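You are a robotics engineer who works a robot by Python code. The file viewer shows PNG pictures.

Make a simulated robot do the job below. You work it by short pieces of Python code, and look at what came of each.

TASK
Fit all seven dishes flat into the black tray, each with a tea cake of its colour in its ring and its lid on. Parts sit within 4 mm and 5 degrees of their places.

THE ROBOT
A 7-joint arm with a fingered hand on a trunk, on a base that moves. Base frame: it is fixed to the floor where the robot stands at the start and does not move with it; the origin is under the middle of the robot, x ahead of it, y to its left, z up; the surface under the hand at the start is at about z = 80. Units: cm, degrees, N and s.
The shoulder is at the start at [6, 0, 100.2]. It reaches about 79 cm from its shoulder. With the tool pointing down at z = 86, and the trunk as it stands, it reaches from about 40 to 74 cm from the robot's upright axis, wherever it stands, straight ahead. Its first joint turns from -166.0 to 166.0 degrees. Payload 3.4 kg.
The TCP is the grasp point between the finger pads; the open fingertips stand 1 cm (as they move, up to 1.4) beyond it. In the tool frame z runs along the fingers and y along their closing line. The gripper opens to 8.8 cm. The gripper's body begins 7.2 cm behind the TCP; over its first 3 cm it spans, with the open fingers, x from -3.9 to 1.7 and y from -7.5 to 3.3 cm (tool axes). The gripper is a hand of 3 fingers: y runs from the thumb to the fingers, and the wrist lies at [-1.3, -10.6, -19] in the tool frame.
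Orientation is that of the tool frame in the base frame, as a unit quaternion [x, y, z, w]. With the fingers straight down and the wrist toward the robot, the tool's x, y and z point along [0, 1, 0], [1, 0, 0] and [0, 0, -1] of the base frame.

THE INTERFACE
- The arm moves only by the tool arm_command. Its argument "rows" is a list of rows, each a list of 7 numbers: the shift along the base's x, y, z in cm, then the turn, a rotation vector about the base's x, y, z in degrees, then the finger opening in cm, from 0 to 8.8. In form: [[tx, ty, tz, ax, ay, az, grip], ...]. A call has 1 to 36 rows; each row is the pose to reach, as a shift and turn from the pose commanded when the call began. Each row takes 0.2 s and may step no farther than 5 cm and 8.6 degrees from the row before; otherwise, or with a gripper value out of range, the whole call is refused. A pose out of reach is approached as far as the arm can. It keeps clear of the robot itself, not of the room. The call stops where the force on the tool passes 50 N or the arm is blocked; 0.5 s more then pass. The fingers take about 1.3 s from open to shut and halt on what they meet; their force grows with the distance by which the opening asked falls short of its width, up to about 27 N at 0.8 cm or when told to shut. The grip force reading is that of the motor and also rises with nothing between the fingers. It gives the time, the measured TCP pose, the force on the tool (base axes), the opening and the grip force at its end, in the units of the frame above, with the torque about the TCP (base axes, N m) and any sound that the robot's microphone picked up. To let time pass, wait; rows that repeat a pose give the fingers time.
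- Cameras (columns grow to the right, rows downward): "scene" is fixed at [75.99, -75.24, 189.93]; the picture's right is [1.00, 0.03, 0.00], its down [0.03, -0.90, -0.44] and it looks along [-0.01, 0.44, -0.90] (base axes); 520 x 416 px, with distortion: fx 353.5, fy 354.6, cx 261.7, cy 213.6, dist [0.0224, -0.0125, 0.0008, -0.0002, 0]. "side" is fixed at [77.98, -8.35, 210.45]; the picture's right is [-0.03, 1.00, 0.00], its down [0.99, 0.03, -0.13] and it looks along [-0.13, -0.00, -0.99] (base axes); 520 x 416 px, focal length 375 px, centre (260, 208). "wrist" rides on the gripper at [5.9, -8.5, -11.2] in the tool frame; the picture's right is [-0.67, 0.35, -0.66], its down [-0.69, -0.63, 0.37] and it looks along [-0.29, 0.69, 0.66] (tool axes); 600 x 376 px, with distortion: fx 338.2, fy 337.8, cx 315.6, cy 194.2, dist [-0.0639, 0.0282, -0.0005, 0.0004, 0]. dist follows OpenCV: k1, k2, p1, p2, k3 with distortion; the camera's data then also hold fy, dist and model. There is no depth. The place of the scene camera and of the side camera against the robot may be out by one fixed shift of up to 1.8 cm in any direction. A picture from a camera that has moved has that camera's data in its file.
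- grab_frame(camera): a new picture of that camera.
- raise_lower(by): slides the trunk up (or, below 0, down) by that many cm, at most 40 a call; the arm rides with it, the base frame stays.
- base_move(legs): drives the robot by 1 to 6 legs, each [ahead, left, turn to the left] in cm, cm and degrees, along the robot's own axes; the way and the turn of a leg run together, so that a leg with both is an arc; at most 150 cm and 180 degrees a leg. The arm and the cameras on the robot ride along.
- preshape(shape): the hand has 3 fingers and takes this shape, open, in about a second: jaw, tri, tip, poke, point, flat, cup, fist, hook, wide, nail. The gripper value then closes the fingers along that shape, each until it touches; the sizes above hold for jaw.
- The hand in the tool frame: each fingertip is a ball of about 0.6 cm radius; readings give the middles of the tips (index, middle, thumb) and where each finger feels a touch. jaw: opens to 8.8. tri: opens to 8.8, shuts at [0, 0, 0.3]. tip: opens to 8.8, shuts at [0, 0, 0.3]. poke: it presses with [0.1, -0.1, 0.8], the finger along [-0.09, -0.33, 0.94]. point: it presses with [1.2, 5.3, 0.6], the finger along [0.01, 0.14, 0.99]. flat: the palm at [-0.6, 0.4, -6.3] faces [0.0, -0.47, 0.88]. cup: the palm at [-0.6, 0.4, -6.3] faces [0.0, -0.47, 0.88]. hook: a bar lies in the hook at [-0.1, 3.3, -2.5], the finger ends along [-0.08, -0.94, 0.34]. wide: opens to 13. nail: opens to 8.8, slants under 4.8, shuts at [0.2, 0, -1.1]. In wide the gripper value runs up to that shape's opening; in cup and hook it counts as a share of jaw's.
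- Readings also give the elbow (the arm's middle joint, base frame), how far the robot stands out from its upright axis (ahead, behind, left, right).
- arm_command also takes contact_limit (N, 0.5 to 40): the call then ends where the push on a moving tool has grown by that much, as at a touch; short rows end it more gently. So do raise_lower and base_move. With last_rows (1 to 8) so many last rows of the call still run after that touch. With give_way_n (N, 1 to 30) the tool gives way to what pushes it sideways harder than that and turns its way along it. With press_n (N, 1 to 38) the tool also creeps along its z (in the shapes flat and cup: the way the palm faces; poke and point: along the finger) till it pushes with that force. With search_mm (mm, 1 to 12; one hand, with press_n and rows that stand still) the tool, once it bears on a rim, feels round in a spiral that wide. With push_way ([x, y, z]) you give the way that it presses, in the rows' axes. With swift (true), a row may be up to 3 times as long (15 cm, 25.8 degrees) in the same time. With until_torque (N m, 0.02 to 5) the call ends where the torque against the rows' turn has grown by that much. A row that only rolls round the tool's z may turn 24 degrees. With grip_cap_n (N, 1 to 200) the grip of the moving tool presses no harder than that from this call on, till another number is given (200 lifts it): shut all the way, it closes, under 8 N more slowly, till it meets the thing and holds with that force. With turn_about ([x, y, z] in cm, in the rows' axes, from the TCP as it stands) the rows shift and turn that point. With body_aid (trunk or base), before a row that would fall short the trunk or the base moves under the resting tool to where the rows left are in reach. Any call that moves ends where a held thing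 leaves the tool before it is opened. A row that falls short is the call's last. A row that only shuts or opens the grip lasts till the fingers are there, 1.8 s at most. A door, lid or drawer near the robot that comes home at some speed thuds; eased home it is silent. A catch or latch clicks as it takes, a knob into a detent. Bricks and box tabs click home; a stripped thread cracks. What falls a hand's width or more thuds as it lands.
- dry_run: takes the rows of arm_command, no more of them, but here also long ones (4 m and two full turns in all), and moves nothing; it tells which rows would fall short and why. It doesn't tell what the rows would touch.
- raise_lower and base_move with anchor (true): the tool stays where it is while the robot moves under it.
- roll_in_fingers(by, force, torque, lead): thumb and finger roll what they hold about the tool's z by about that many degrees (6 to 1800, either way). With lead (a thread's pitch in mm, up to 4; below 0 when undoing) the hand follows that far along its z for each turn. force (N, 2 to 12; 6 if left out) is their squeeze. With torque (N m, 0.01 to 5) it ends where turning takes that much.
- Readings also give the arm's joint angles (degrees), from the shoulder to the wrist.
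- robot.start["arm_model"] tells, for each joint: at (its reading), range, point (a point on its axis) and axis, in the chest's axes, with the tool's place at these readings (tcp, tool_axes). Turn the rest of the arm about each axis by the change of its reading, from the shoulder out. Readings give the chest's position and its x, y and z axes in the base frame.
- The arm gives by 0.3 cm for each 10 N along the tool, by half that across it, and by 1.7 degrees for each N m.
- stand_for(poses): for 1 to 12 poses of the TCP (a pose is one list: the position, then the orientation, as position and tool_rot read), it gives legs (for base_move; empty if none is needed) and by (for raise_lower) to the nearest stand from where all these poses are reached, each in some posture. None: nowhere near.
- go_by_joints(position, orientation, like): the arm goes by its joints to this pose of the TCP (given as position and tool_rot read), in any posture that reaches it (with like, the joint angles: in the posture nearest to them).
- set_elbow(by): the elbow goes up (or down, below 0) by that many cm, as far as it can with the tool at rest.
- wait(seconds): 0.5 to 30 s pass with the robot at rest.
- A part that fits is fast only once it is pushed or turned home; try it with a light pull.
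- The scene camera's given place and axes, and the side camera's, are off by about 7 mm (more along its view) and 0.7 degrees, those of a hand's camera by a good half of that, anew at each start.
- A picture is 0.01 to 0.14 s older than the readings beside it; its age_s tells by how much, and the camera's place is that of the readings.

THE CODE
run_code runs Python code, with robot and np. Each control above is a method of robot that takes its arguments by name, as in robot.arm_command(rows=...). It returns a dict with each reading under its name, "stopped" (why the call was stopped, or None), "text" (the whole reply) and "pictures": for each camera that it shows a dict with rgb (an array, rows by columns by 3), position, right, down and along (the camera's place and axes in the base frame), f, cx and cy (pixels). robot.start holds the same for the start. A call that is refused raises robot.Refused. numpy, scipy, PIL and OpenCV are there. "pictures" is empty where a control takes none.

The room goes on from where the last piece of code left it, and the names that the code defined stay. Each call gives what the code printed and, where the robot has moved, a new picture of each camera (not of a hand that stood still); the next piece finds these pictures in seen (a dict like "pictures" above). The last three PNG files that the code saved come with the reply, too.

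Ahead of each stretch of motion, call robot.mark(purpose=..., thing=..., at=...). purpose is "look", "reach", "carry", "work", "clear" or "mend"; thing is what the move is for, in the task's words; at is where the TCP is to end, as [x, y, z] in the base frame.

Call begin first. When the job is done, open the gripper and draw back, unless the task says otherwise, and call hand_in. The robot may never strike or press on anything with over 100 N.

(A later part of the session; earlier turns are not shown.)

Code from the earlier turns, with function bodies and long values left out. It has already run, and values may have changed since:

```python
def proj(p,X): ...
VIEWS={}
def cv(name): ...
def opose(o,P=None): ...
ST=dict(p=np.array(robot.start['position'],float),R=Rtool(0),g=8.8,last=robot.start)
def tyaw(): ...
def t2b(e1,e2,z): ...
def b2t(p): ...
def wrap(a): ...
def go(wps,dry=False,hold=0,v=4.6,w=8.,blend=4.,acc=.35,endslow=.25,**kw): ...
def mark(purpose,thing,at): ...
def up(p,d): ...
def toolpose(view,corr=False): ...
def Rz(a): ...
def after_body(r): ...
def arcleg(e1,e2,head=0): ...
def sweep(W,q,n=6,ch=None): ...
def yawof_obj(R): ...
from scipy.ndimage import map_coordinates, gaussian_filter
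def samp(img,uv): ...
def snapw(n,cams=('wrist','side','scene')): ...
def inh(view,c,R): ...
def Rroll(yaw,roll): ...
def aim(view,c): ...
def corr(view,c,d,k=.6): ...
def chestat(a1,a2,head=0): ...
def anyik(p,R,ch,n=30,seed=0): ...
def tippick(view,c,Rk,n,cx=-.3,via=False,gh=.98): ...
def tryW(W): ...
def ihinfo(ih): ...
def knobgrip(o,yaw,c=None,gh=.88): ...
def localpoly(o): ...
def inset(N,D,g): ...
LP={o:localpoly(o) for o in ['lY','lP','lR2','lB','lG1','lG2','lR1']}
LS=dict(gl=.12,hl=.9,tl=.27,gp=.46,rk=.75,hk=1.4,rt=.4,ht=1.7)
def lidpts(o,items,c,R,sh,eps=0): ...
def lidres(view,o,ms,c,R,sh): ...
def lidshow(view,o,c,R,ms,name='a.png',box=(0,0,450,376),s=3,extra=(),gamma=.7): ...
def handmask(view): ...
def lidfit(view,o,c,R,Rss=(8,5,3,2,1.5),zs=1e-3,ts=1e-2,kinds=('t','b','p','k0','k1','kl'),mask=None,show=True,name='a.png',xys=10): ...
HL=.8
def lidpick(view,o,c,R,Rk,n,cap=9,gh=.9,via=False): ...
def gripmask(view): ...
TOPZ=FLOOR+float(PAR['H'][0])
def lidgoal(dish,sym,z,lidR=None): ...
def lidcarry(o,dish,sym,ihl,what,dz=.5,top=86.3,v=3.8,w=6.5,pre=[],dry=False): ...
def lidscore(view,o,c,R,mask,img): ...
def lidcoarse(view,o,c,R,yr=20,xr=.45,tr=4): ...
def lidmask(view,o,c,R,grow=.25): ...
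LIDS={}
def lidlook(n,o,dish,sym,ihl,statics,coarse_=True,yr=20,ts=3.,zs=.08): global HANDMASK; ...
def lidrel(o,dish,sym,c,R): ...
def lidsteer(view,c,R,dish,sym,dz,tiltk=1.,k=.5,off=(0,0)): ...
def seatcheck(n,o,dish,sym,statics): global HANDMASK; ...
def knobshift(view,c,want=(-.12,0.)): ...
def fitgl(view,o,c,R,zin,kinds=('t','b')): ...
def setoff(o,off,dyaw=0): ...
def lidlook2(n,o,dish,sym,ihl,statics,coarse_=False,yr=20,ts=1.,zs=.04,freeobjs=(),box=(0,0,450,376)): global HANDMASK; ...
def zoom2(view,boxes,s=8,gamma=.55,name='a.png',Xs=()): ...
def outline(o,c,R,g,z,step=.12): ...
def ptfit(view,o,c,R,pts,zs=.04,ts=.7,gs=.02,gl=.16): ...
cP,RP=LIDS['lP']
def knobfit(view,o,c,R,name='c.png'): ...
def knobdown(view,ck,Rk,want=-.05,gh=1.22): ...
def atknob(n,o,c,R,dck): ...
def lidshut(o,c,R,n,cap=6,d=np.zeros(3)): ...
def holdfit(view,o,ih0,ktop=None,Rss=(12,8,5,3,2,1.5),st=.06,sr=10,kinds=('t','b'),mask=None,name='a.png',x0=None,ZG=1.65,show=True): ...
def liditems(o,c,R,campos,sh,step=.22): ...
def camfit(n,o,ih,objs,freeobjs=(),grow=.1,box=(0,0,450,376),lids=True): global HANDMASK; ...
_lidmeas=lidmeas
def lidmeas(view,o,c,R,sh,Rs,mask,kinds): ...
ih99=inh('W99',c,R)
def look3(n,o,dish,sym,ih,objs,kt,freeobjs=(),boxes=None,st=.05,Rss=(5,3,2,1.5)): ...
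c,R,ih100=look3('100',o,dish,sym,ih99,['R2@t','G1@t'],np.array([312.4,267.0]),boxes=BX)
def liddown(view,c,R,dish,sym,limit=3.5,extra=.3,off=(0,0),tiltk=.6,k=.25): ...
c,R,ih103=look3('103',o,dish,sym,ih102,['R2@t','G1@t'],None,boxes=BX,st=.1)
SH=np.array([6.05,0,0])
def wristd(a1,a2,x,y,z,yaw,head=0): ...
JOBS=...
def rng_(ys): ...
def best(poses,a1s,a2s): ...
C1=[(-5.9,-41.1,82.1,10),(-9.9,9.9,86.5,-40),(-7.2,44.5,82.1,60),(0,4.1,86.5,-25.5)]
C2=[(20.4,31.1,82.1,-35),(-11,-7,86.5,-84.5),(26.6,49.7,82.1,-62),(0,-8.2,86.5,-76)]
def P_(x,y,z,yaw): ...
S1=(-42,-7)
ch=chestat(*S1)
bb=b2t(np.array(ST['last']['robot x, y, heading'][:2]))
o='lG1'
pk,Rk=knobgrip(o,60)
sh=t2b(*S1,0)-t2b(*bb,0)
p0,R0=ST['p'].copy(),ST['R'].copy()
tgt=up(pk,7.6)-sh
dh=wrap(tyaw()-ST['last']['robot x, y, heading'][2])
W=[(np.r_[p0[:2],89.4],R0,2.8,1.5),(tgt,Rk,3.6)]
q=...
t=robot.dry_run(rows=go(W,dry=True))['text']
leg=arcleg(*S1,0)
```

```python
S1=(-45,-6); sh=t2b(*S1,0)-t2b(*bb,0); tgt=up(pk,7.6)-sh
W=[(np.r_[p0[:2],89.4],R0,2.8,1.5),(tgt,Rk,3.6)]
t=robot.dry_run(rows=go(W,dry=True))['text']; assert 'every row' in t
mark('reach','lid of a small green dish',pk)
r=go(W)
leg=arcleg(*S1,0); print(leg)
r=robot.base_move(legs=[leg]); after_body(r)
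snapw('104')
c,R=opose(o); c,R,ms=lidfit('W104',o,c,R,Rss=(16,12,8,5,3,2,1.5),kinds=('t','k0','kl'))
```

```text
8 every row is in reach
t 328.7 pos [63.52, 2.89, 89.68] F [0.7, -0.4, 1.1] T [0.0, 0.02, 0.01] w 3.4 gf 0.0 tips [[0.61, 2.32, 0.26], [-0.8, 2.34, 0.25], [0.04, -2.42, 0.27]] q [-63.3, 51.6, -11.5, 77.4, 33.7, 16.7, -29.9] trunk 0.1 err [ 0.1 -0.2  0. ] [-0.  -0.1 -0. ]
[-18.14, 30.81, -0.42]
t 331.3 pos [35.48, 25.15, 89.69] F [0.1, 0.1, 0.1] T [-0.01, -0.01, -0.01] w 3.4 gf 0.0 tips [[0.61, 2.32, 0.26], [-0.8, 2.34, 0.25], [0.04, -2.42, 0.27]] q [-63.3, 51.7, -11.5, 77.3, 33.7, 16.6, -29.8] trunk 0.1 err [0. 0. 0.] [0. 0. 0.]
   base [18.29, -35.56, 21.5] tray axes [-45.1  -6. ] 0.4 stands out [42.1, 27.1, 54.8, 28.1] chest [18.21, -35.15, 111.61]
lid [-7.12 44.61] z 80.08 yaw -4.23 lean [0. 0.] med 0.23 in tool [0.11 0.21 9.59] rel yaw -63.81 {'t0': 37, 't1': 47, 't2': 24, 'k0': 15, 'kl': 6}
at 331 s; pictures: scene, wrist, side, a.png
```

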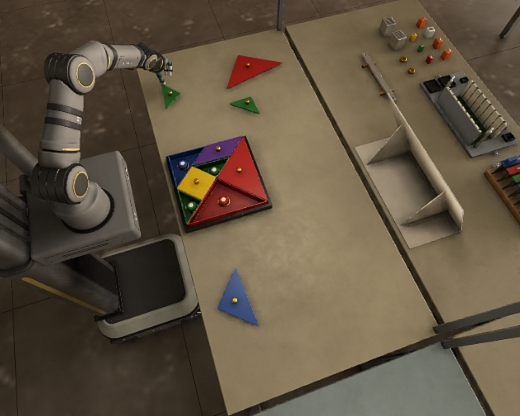

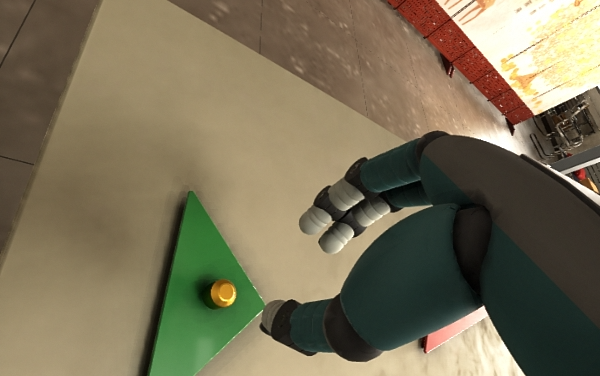

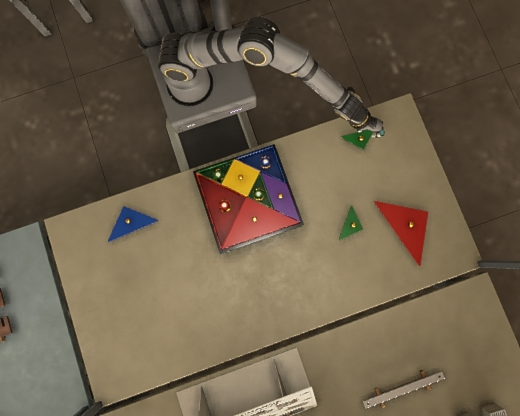

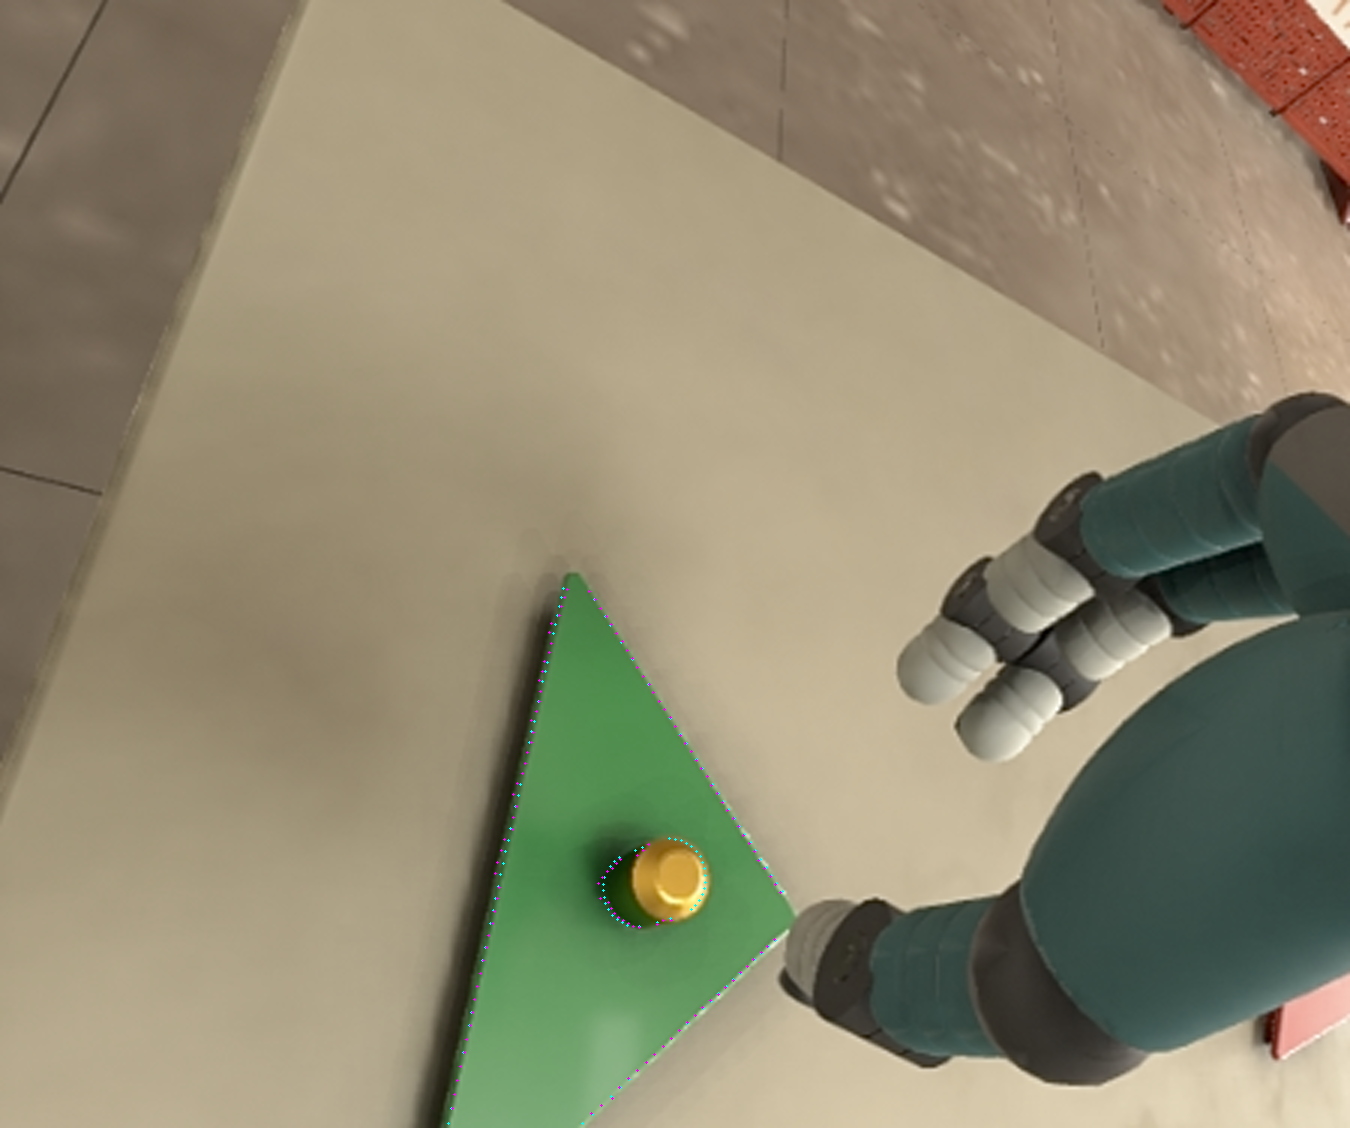

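```python
c2,R2_,ms=lidfit('W104',o,c,R,Rss=(2,1.5),kinds=('t','k0','kl'),zs=.3,show=True)
c[:]=(c+c2)/2
r=knobdown('W104',c,Rk,gh=1.2); snapw('105',('wrist',))
def atknob(n,o,c,R):
    w='W'+n; tp,tR=toolpose(w); c=np.r_[c[:2],tp[2]-2.0]
    c,R,ms=lidfit(w,o,c,R,Rss=(12,8,5,3,2,1.5),kinds=('t','k0','kl'),zs=.15,ts=.01); ck=knobfit(w,o,c,R); d,k=knobshift(w,(c+ck)/2,(-.05,0.)); return c,R,d
c,R,d=atknob('105',o,c,R)
```

```text
lid [-7.09 44.62] z 80.01 yaw -4.31 lean [0. 0.] med 0.18 in tool [0.08 0.23 9.66] rel yaw -63.89 {'t0': 37, 't1': 47, 't2': 24, 'k0': 15, 'kl': 6}
t 335.6 pos [35.28, 25.49, 82.07] F [0.1, 0.5, 0.5] T [0.02, -0.02, -0.06] w 3.06 gf 0.0 tips [[0.51, 2.23, 0.25], [-0.97, 2.11, 0.26], [0.03, -2.35, 0.26]] q [-59.0, 62.8, -4.9, 72.1, 33.8, 9.8, -33.4] trunk 0.1 err [-0.1   0.11  0.01] [-0.1 -0.2 -0. ]
lid [-7.53 44.43] z 80.20 yaw -4.52 lean [0. 0.] med 0.15 in tool [ 0.12 -0.28  1.73] rel yaw -64.56 {'t0': 18, 't1': 41, 't2': 6, 'k0': 7, 'kl': 3}
knob in tool [ 0.   -0.18  1.73] 37
knob in tool [ 0.06 -0.23  1.73] shift [-0.14 -0.21  0.  ]
at 336 s; pictures: scene, wrist, side, a.png, c.png
```

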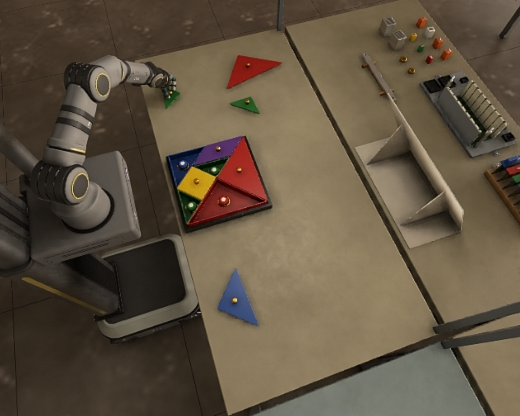

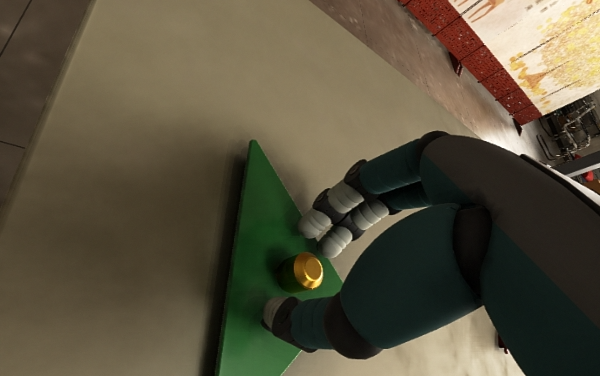

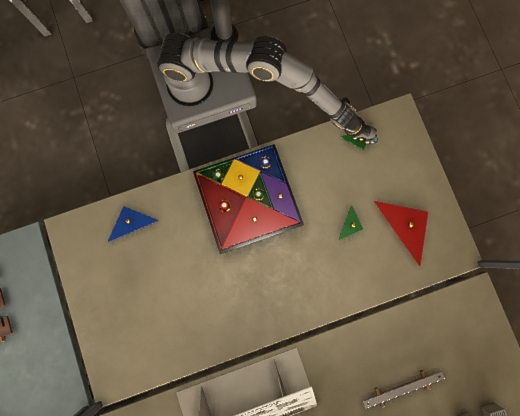

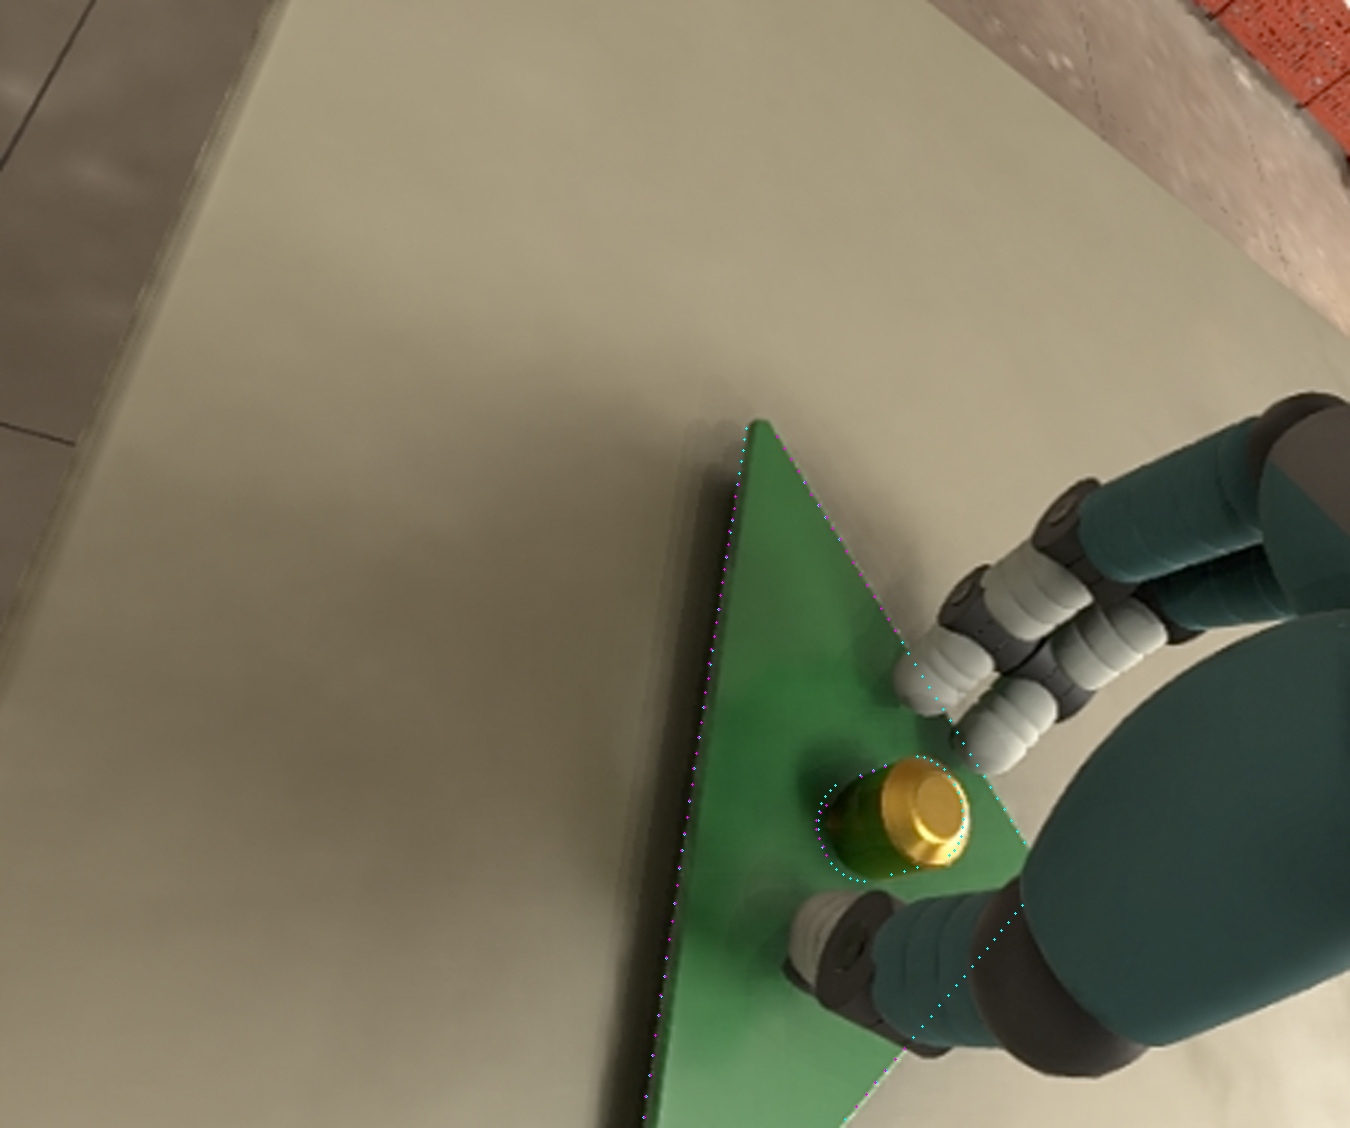

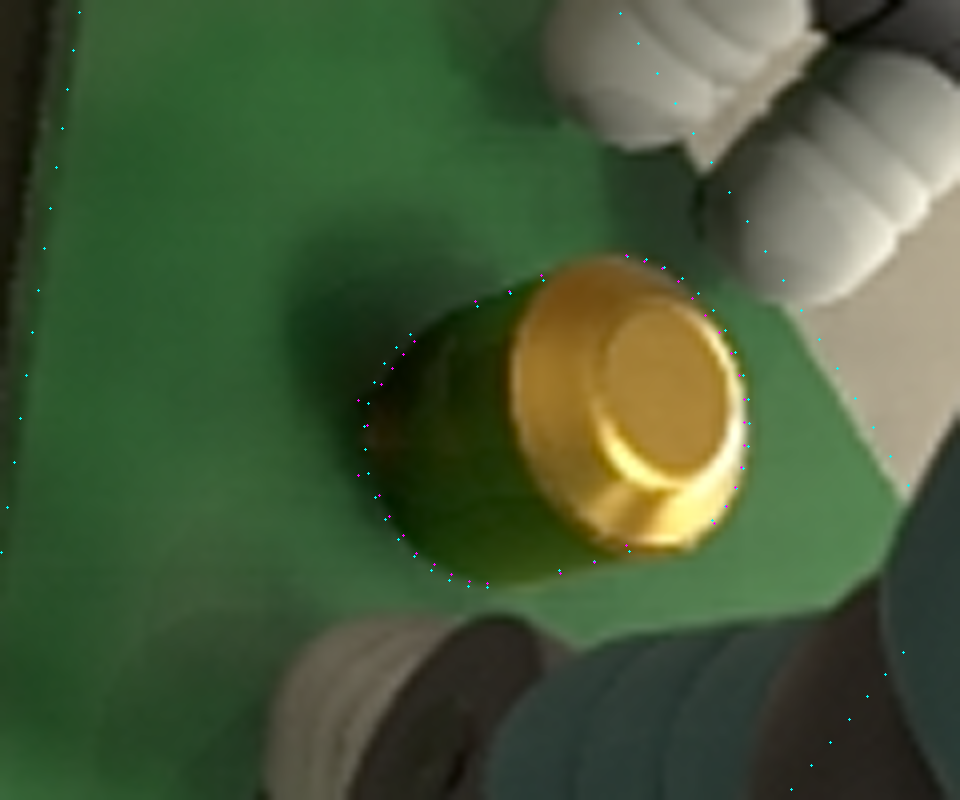

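```python
TOPONLY=False
tp,tR=toolpose('W105'); c=tp+tR@np.array([-.1,-.03,1.97])
c,R,ms=lidfit('W105',o,c,R,Rss=(3,2,1.5),kinds=('t','b','p','k0','kl'),zs=.15,ts=.01,name='b.png')
ihl=lidshut(o,c,R,'106',cap=6)
```

```text
lid [-7.3 44.5] z 79.98 yaw -4.52 lean [0. 0.] med 0.15 in tool [-0.05 -0.1   1.95] rel yaw -64.57 {'t0': 18, 'b1': 46, 't2': 7, 'k0': 9, 'kl': 3}
t 337.0 pos [35.27, 25.49, 82.06] F [-0.06, -0.09, 0.17] T [-0.01, 0.0, -0.02] w 0.89 gf 6.0 tips [[0.47, 1.03, 0.3], [-0.88, 1.1, 0.26], [-0.02, -1.09, 0.4]] q [-59.0, 62.8, -4.9, 72.1, 33.8, 9.7, -33.4] trunk 0.1 err [-0.11  0.11 -0.  ] [-0.  -0.2  0.1]
    None {'touch': [[0.26, 0.82, 0.3], [-0.72, 0.73, 0.27], [-0.07, -0.63, 0.28]]}
lid [-7.08 44.73] z 79.97 yaw -5.05 lean [ 0. -0.] med 0.11 in tool [-0.13  0.2   1.94] rel yaw -65.10 {'t0': 17, 'b1': 47, 't2': 6}
at 337 s; pictures: scene, wrist, side, b.png, c.png
```

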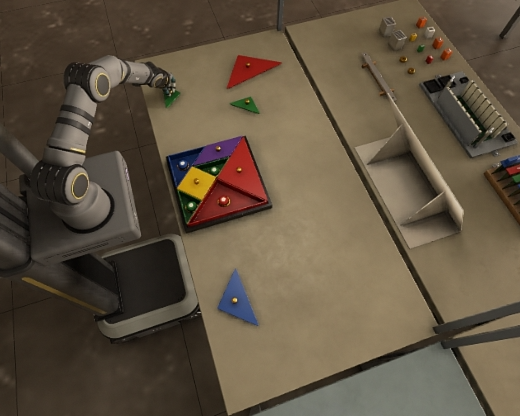

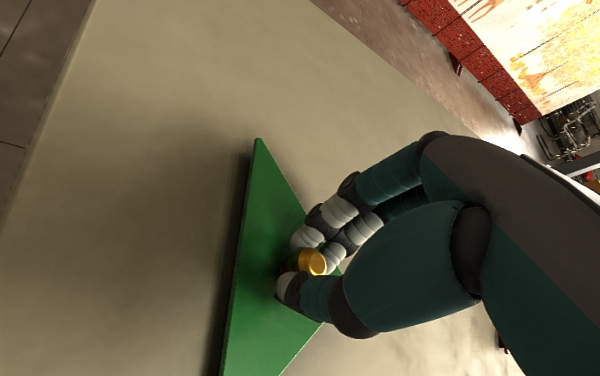

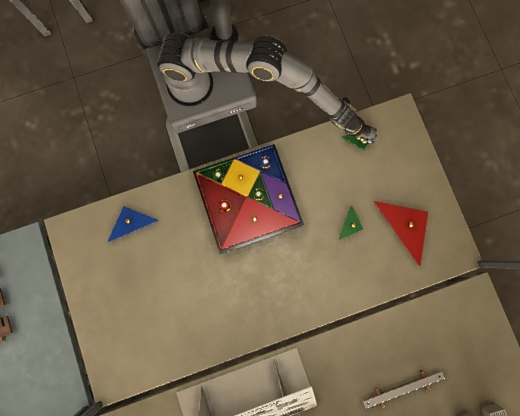

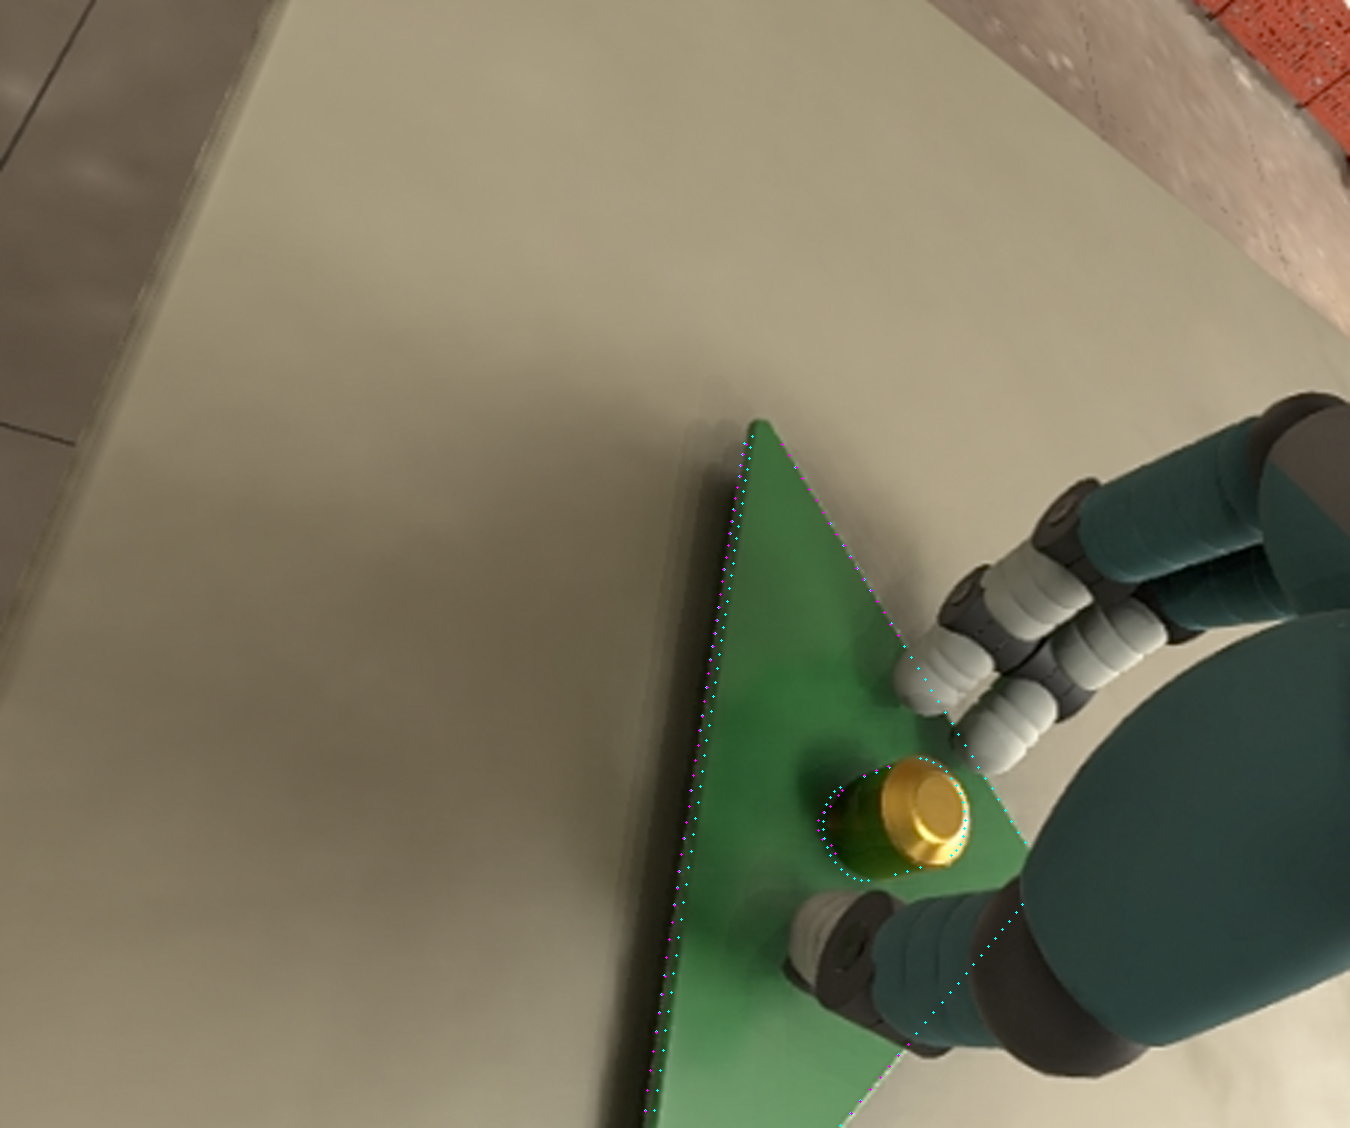

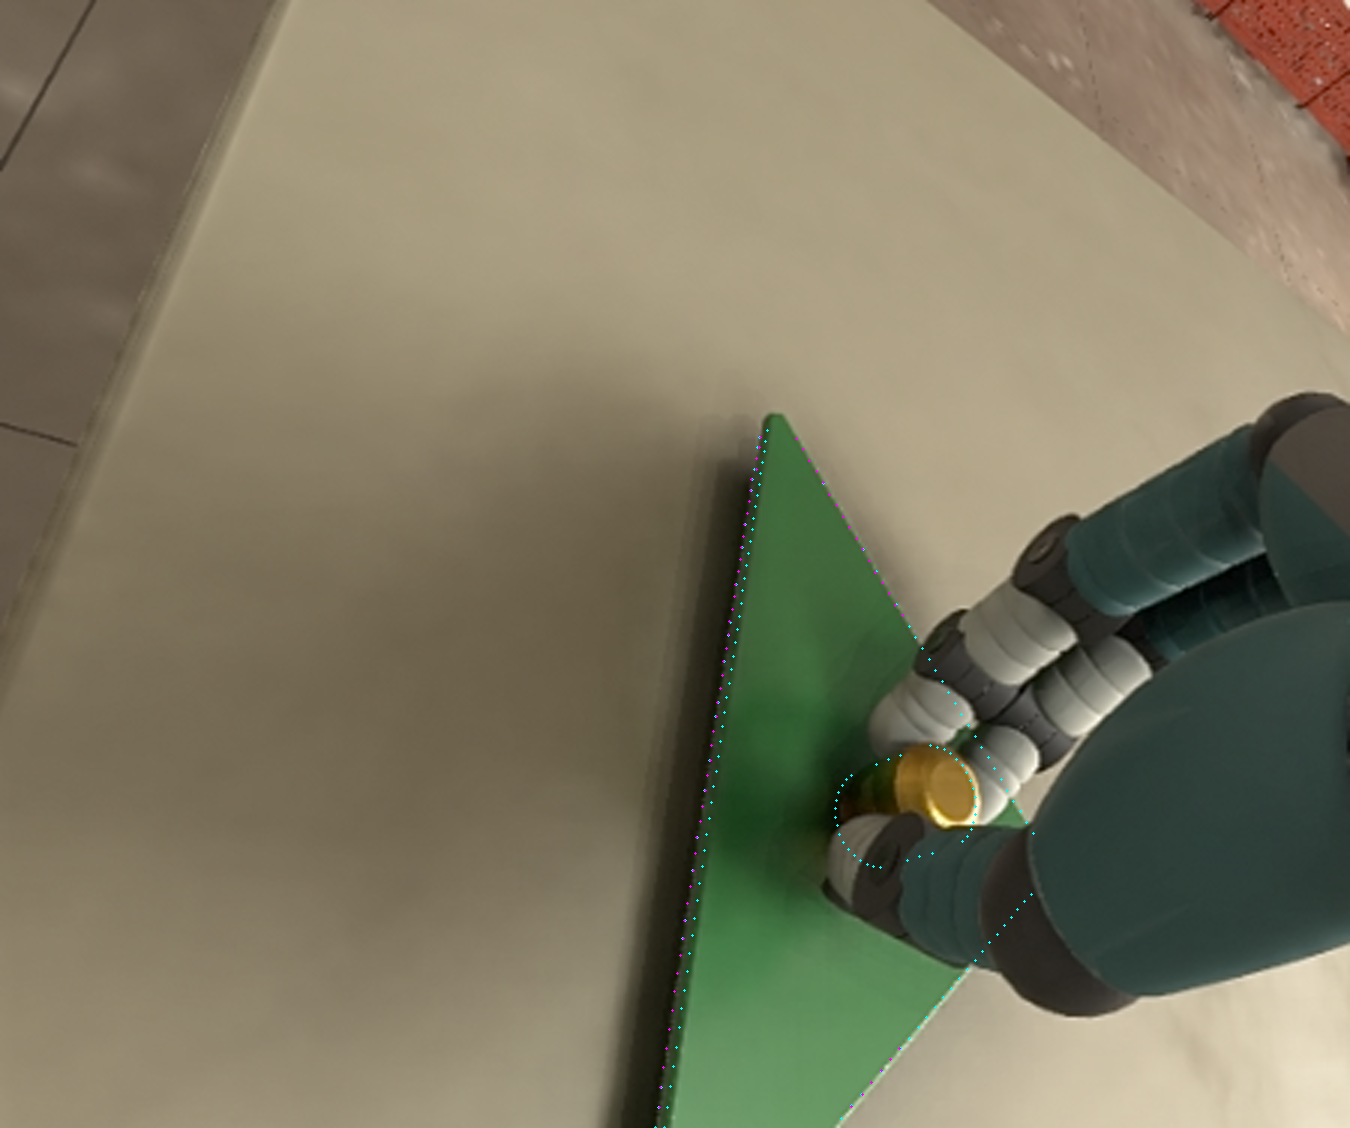

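```python
dish,sym='G1@t',0
r=lidcarry(o,dish,sym,ihl,'lid of a small green dish',dz=.7,top=87.4,pre=[(t2b(1,20,89.4),Rroll(10,0),0,10)])
snapw('107',('wrist',))
c,R=holdfit('W107',o,ihl,Rss=(8,5,3,2,1.5),st=.04,sr=3); ih107=inh('W107',c,R)
zoom2('W107',[(220,120,300,190),(260,230,340,300),(190,306,270,376),(270,306,350,376)],gamma=.55,name='c.png',Xs=[(outline(o,c,R,LS['gl'],.8,.2),(0,255,255)),(c+np.array([[.42*np.cos(a),.42*np.sin(a),HL+LS['ht']] for a in np.linspace(0,6.28,24)])@R.T,(255,255,255))])
```

```text
tool at [-0.2  4.1] yaw -25
18 every row is in reach
t 341.3 pos [56.57, -9.65, 87.19] F [0.17, -0.03, -0.75] T [-0.03, 0.01, 0.0] w 0.86 gf 5.8 tips [[0.53, 1.01, 0.31], [-1.06, 0.95, 0.29], [-0.07, -1.12, 0.29]] q [-77.7, 47.4, -56.1, 126.3, 55.8, 6.2, 9.2] trunk 0.1 err [0.04 0.28 0.1 ] [ 0.1 -0.  -0. ]
    None {'touch': [[0.37, 0.71, 0.39], [-0.67, 0.72, 0.27], [-0.1, -0.65, 0.3]]}
shift [-0.07  0.02 -0.04] turn(tool) [ 1.5 -1.5 -0.7] sd [0.03 0.02 0.03 0.88 0.73 0.39] lean [1.5 1.2] med 0.28 in tool [-0.24  0.18  1.9 ] 69
at 341 s; pictures: scene, wrist, side, a.png, c.png
```

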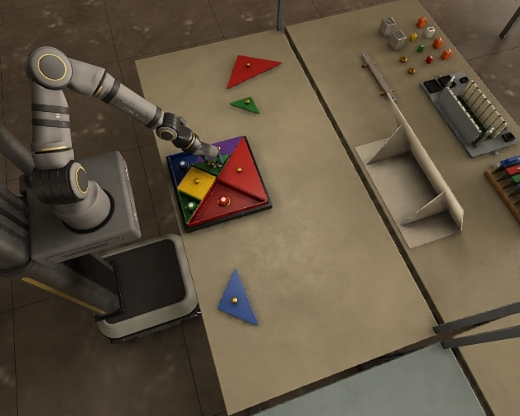

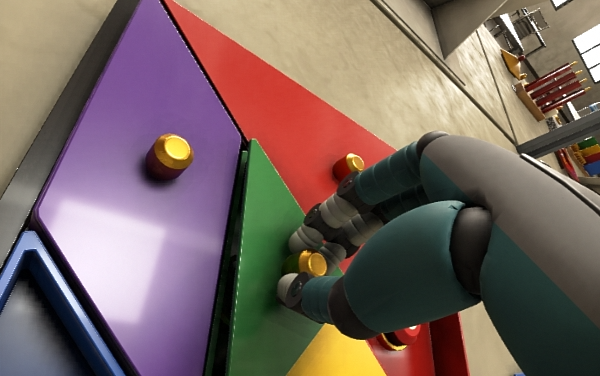

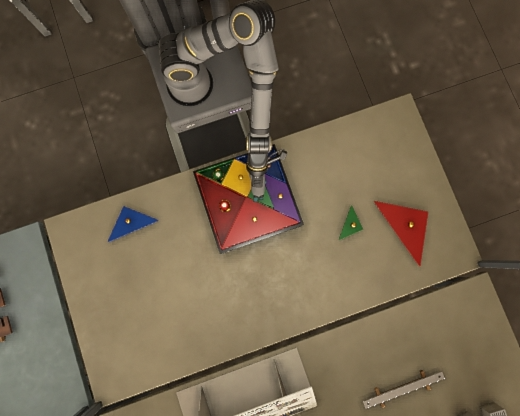

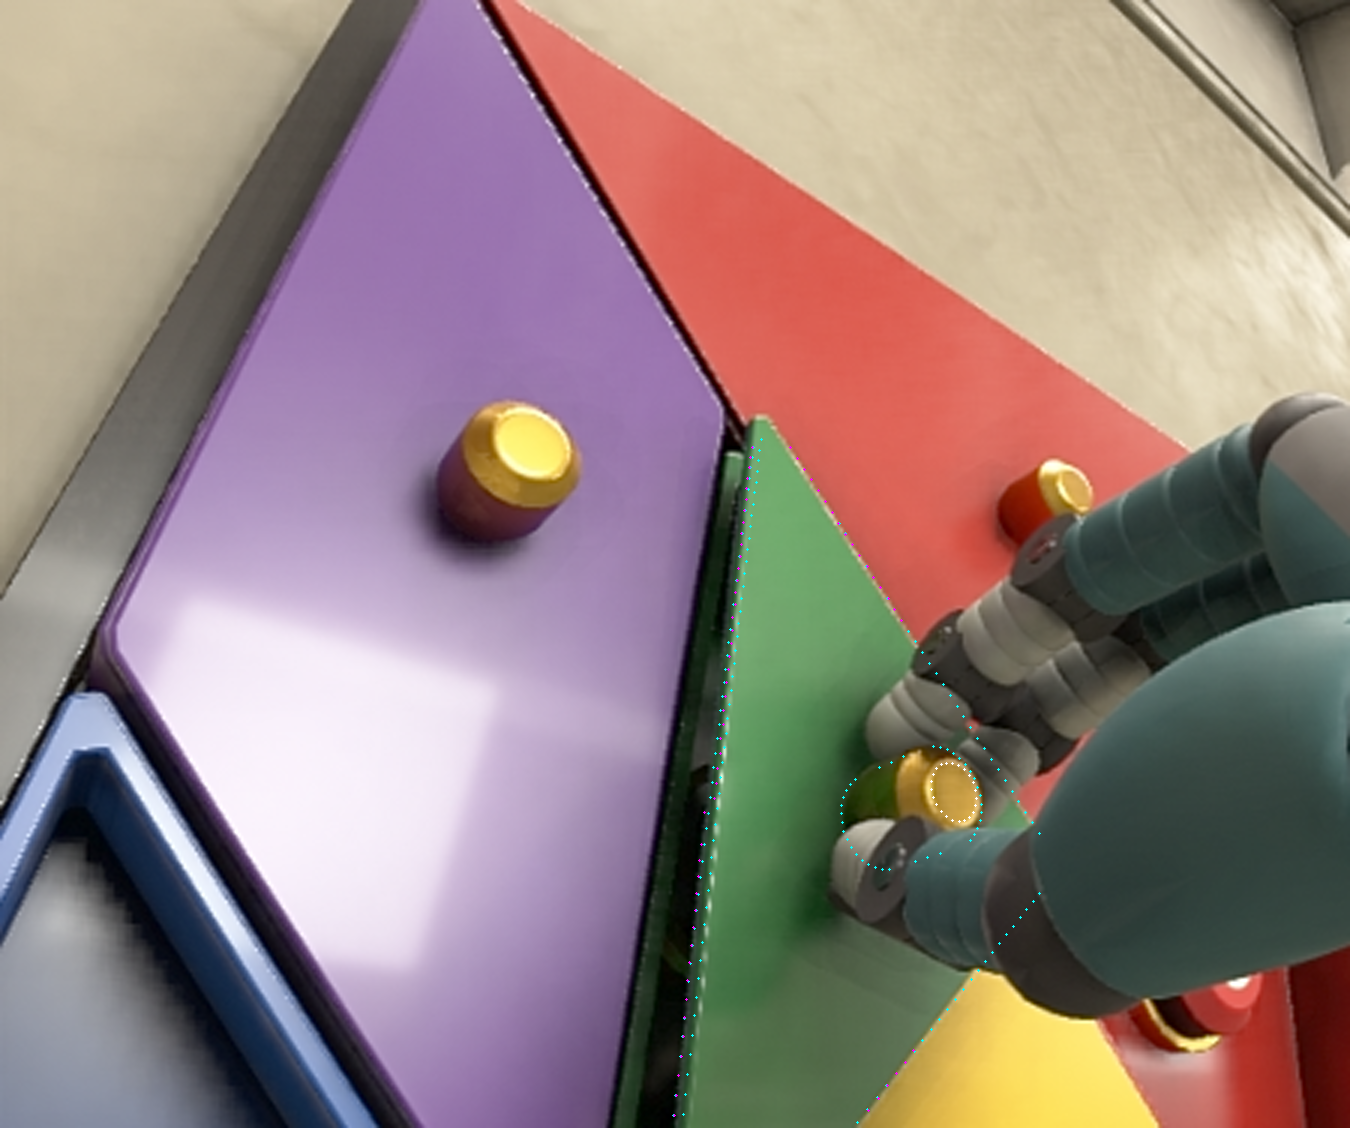

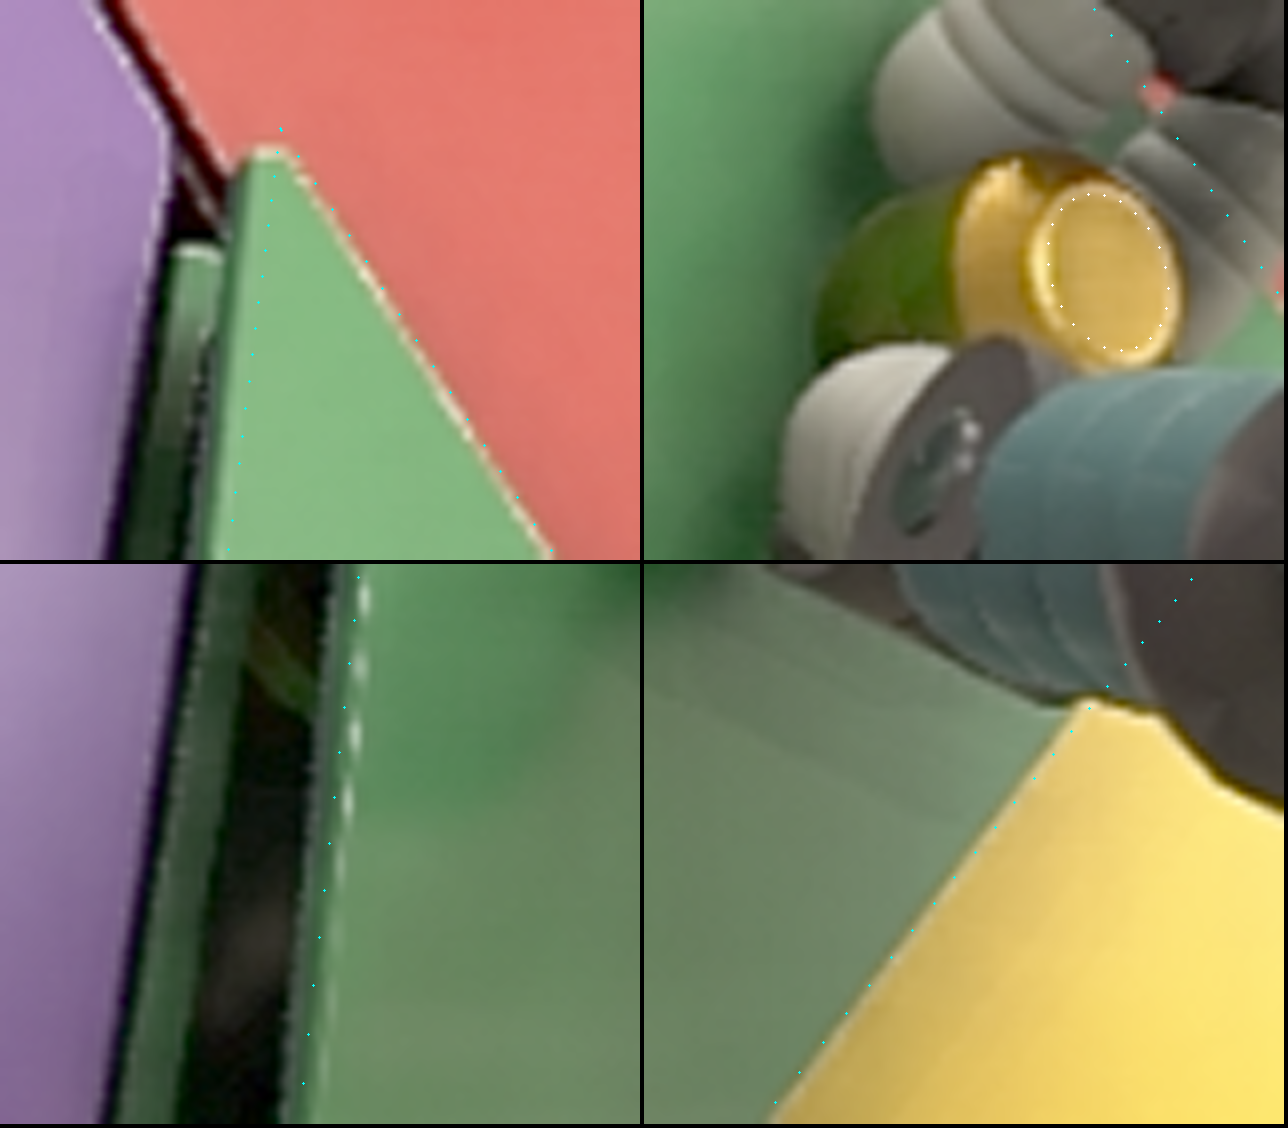

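```python
DOUBLE=True
def lidmeas(view,o,c,R,sh,Rs,mask,kinds):
    if not TOPONLY: return _lidmeas(view,o,c,R,sh,Rs,mask,kinds)
    v=cv(view); rgb=gaussian_filter(VIEWS[view]['rgb'].astype(float),(.6,.6,0)); img=np.sqrt(rgb)*16
    items=[i for i in liditems(o,c,R,np.array(v['position']),sh) if i[0] in kinds]
    N,D=LP[o]; cam=R.T@(np.array(v['position'])-c); slope=(N@cam[:2]-(D-sh['gl']))/(cam[2]-sh['hl'])
    X=lidpts(o,items,c,R,sh); uv=proj(v,X); t=proj(v,lidpts(o,items,c,R,sh,.002))-uv; t/=np.linalg.norm(t,axis=1)[:,None]; nrm=np.c_[t[:,1],-t[:,0]]
    uin=proj(v,lidpts(o,items,c,R,dict(sh,gl=sh['gl']+.05))); sg=np.sign(((uin-uv)*nrm).sum(1))
    db=((proj(v,X-R[:,2]*.26)-uv)*nrm).sum(1)
    dep=(X-np.array(v['position']))@np.array(v['along']); ang=np.arccos(dep/np.linalg.norm(X-np.array(v['position']),axis=1))
    s=np.arange(-Rs-1,Rs+1.01,.25); pr=lambda off:np.mean([samp(img,(uv+t*k+nrm*off[:,None])[:,None]+nrm[:,None]*s[None,:,None]) for k in(-1,0,1)],0)
    prof=pr(0*db); pb=pr(db); df=prof[:,4:]-prof[:,:-4]; g=np.linalg.norm(df,axis=2); gb=np.linalg.norm(pb[:,4:]-pb[:,:-4],axis=2); sc=s[2:-2]; out=[]; H,Wd=img.shape[:2]
    for i,it in enumerate(items):
        if ang[i]>.95 or not(3<uv[i,0]<Wd-4 and 3<uv[i,1]<H-4): continue
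        if mask is not None and mask[int(uv[i,1]),int(uv[i,0])]: continue
        gi=g[i]
        if it[0]=='t' and slope[it[1]]>.1:
            gi=np.maximum(df[i].sum(1)*sg[i]/1.7,0)
            if DOUBLE: gi=np.sqrt((gi+1)*(gb[i]+3))
        j=np.argmax(gi*np.exp(-.5*(sc/(1.5*Rs))**2))
        if j in(0,len(sc)-1) or gi[j]<5: continue
        a,b,cc=gi[j-1:j+2]; d=sc[j]+(.125*(a-cc)/(a-2*b+cc) if a-2*b+cc<0 and b>=max(a,cc) else 0)
        out.append((it,uv[i]+nrm[i]*d,nrm[i]))
    return out
TOPONLY=True
res=[]
for w,ih in (('W99',ih99),('W100',ih100),('W103',ih103)):
    tp,tR=toolpose(w,True); m=gripmask(w)|lidmask(w,'lR2',tp+tR@ih[0],tR@ih[1],0)
    cc,RR,_=lidfit(w,'lP',cP,Rz(yawof_obj(RP)),Rss=(3,2,1.5),kinds=('t','k1','kl'),zs=.05,mask=m,name='b.png'); res.append((cc,RR))
print(b2t(cP[:2]),cP[2],wrap(yawof_obj(RP)-tyaw()))
c,R=holdfit('W107',o,ih107,ktop=np.array([317.4,263.5]),Rss=(5,3,2,1.5),st=.05,sr=4); ih107=inh('W107',c,R)
```

```text
lid [ 3.51 10.39] z 83.90 yaw -179.47 lean [0. 0.] med 0.12 in tool [11.73  0.07  2.35] rel yaw 154.65 {'t0': 26, 't1': 37, 't2': 40, 'k1': 16, 'kl': 4}
lid [ 3.55 10.4 ] z 83.84 yaw -179.55 lean [0. 0.] med 0.1 in tool [11.6  -0.09  1.41] rel yaw 155.99 {'t0': 26, 't1': 37, 't2': 27, 'k1': 16, 'kl': 6}
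lid [ 3.47 10.36] z 83.96 yaw -179.58 lean [0. 0.] med 0.12 in tool [11.67  0.25  0.54] rel yaw 155.94 {'t0': 27, 't1': 6, 't2': 8, 'k1': 9, 'kl': 6}
[ 3.44438147 10.44297276] 83.86490442912314 -179.52403451618363
shift [ 0.05 -0.03 -0.04] turn(tool) [-1.3  0.6 -1.9] sd [0.02 0.02 0.03 0.71 0.48 0.26] lean [0.2 0.6] med 0.2 in tool [-0.17  0.18  1.86] 70
at 341 s; pictures: b.png, a.png
```

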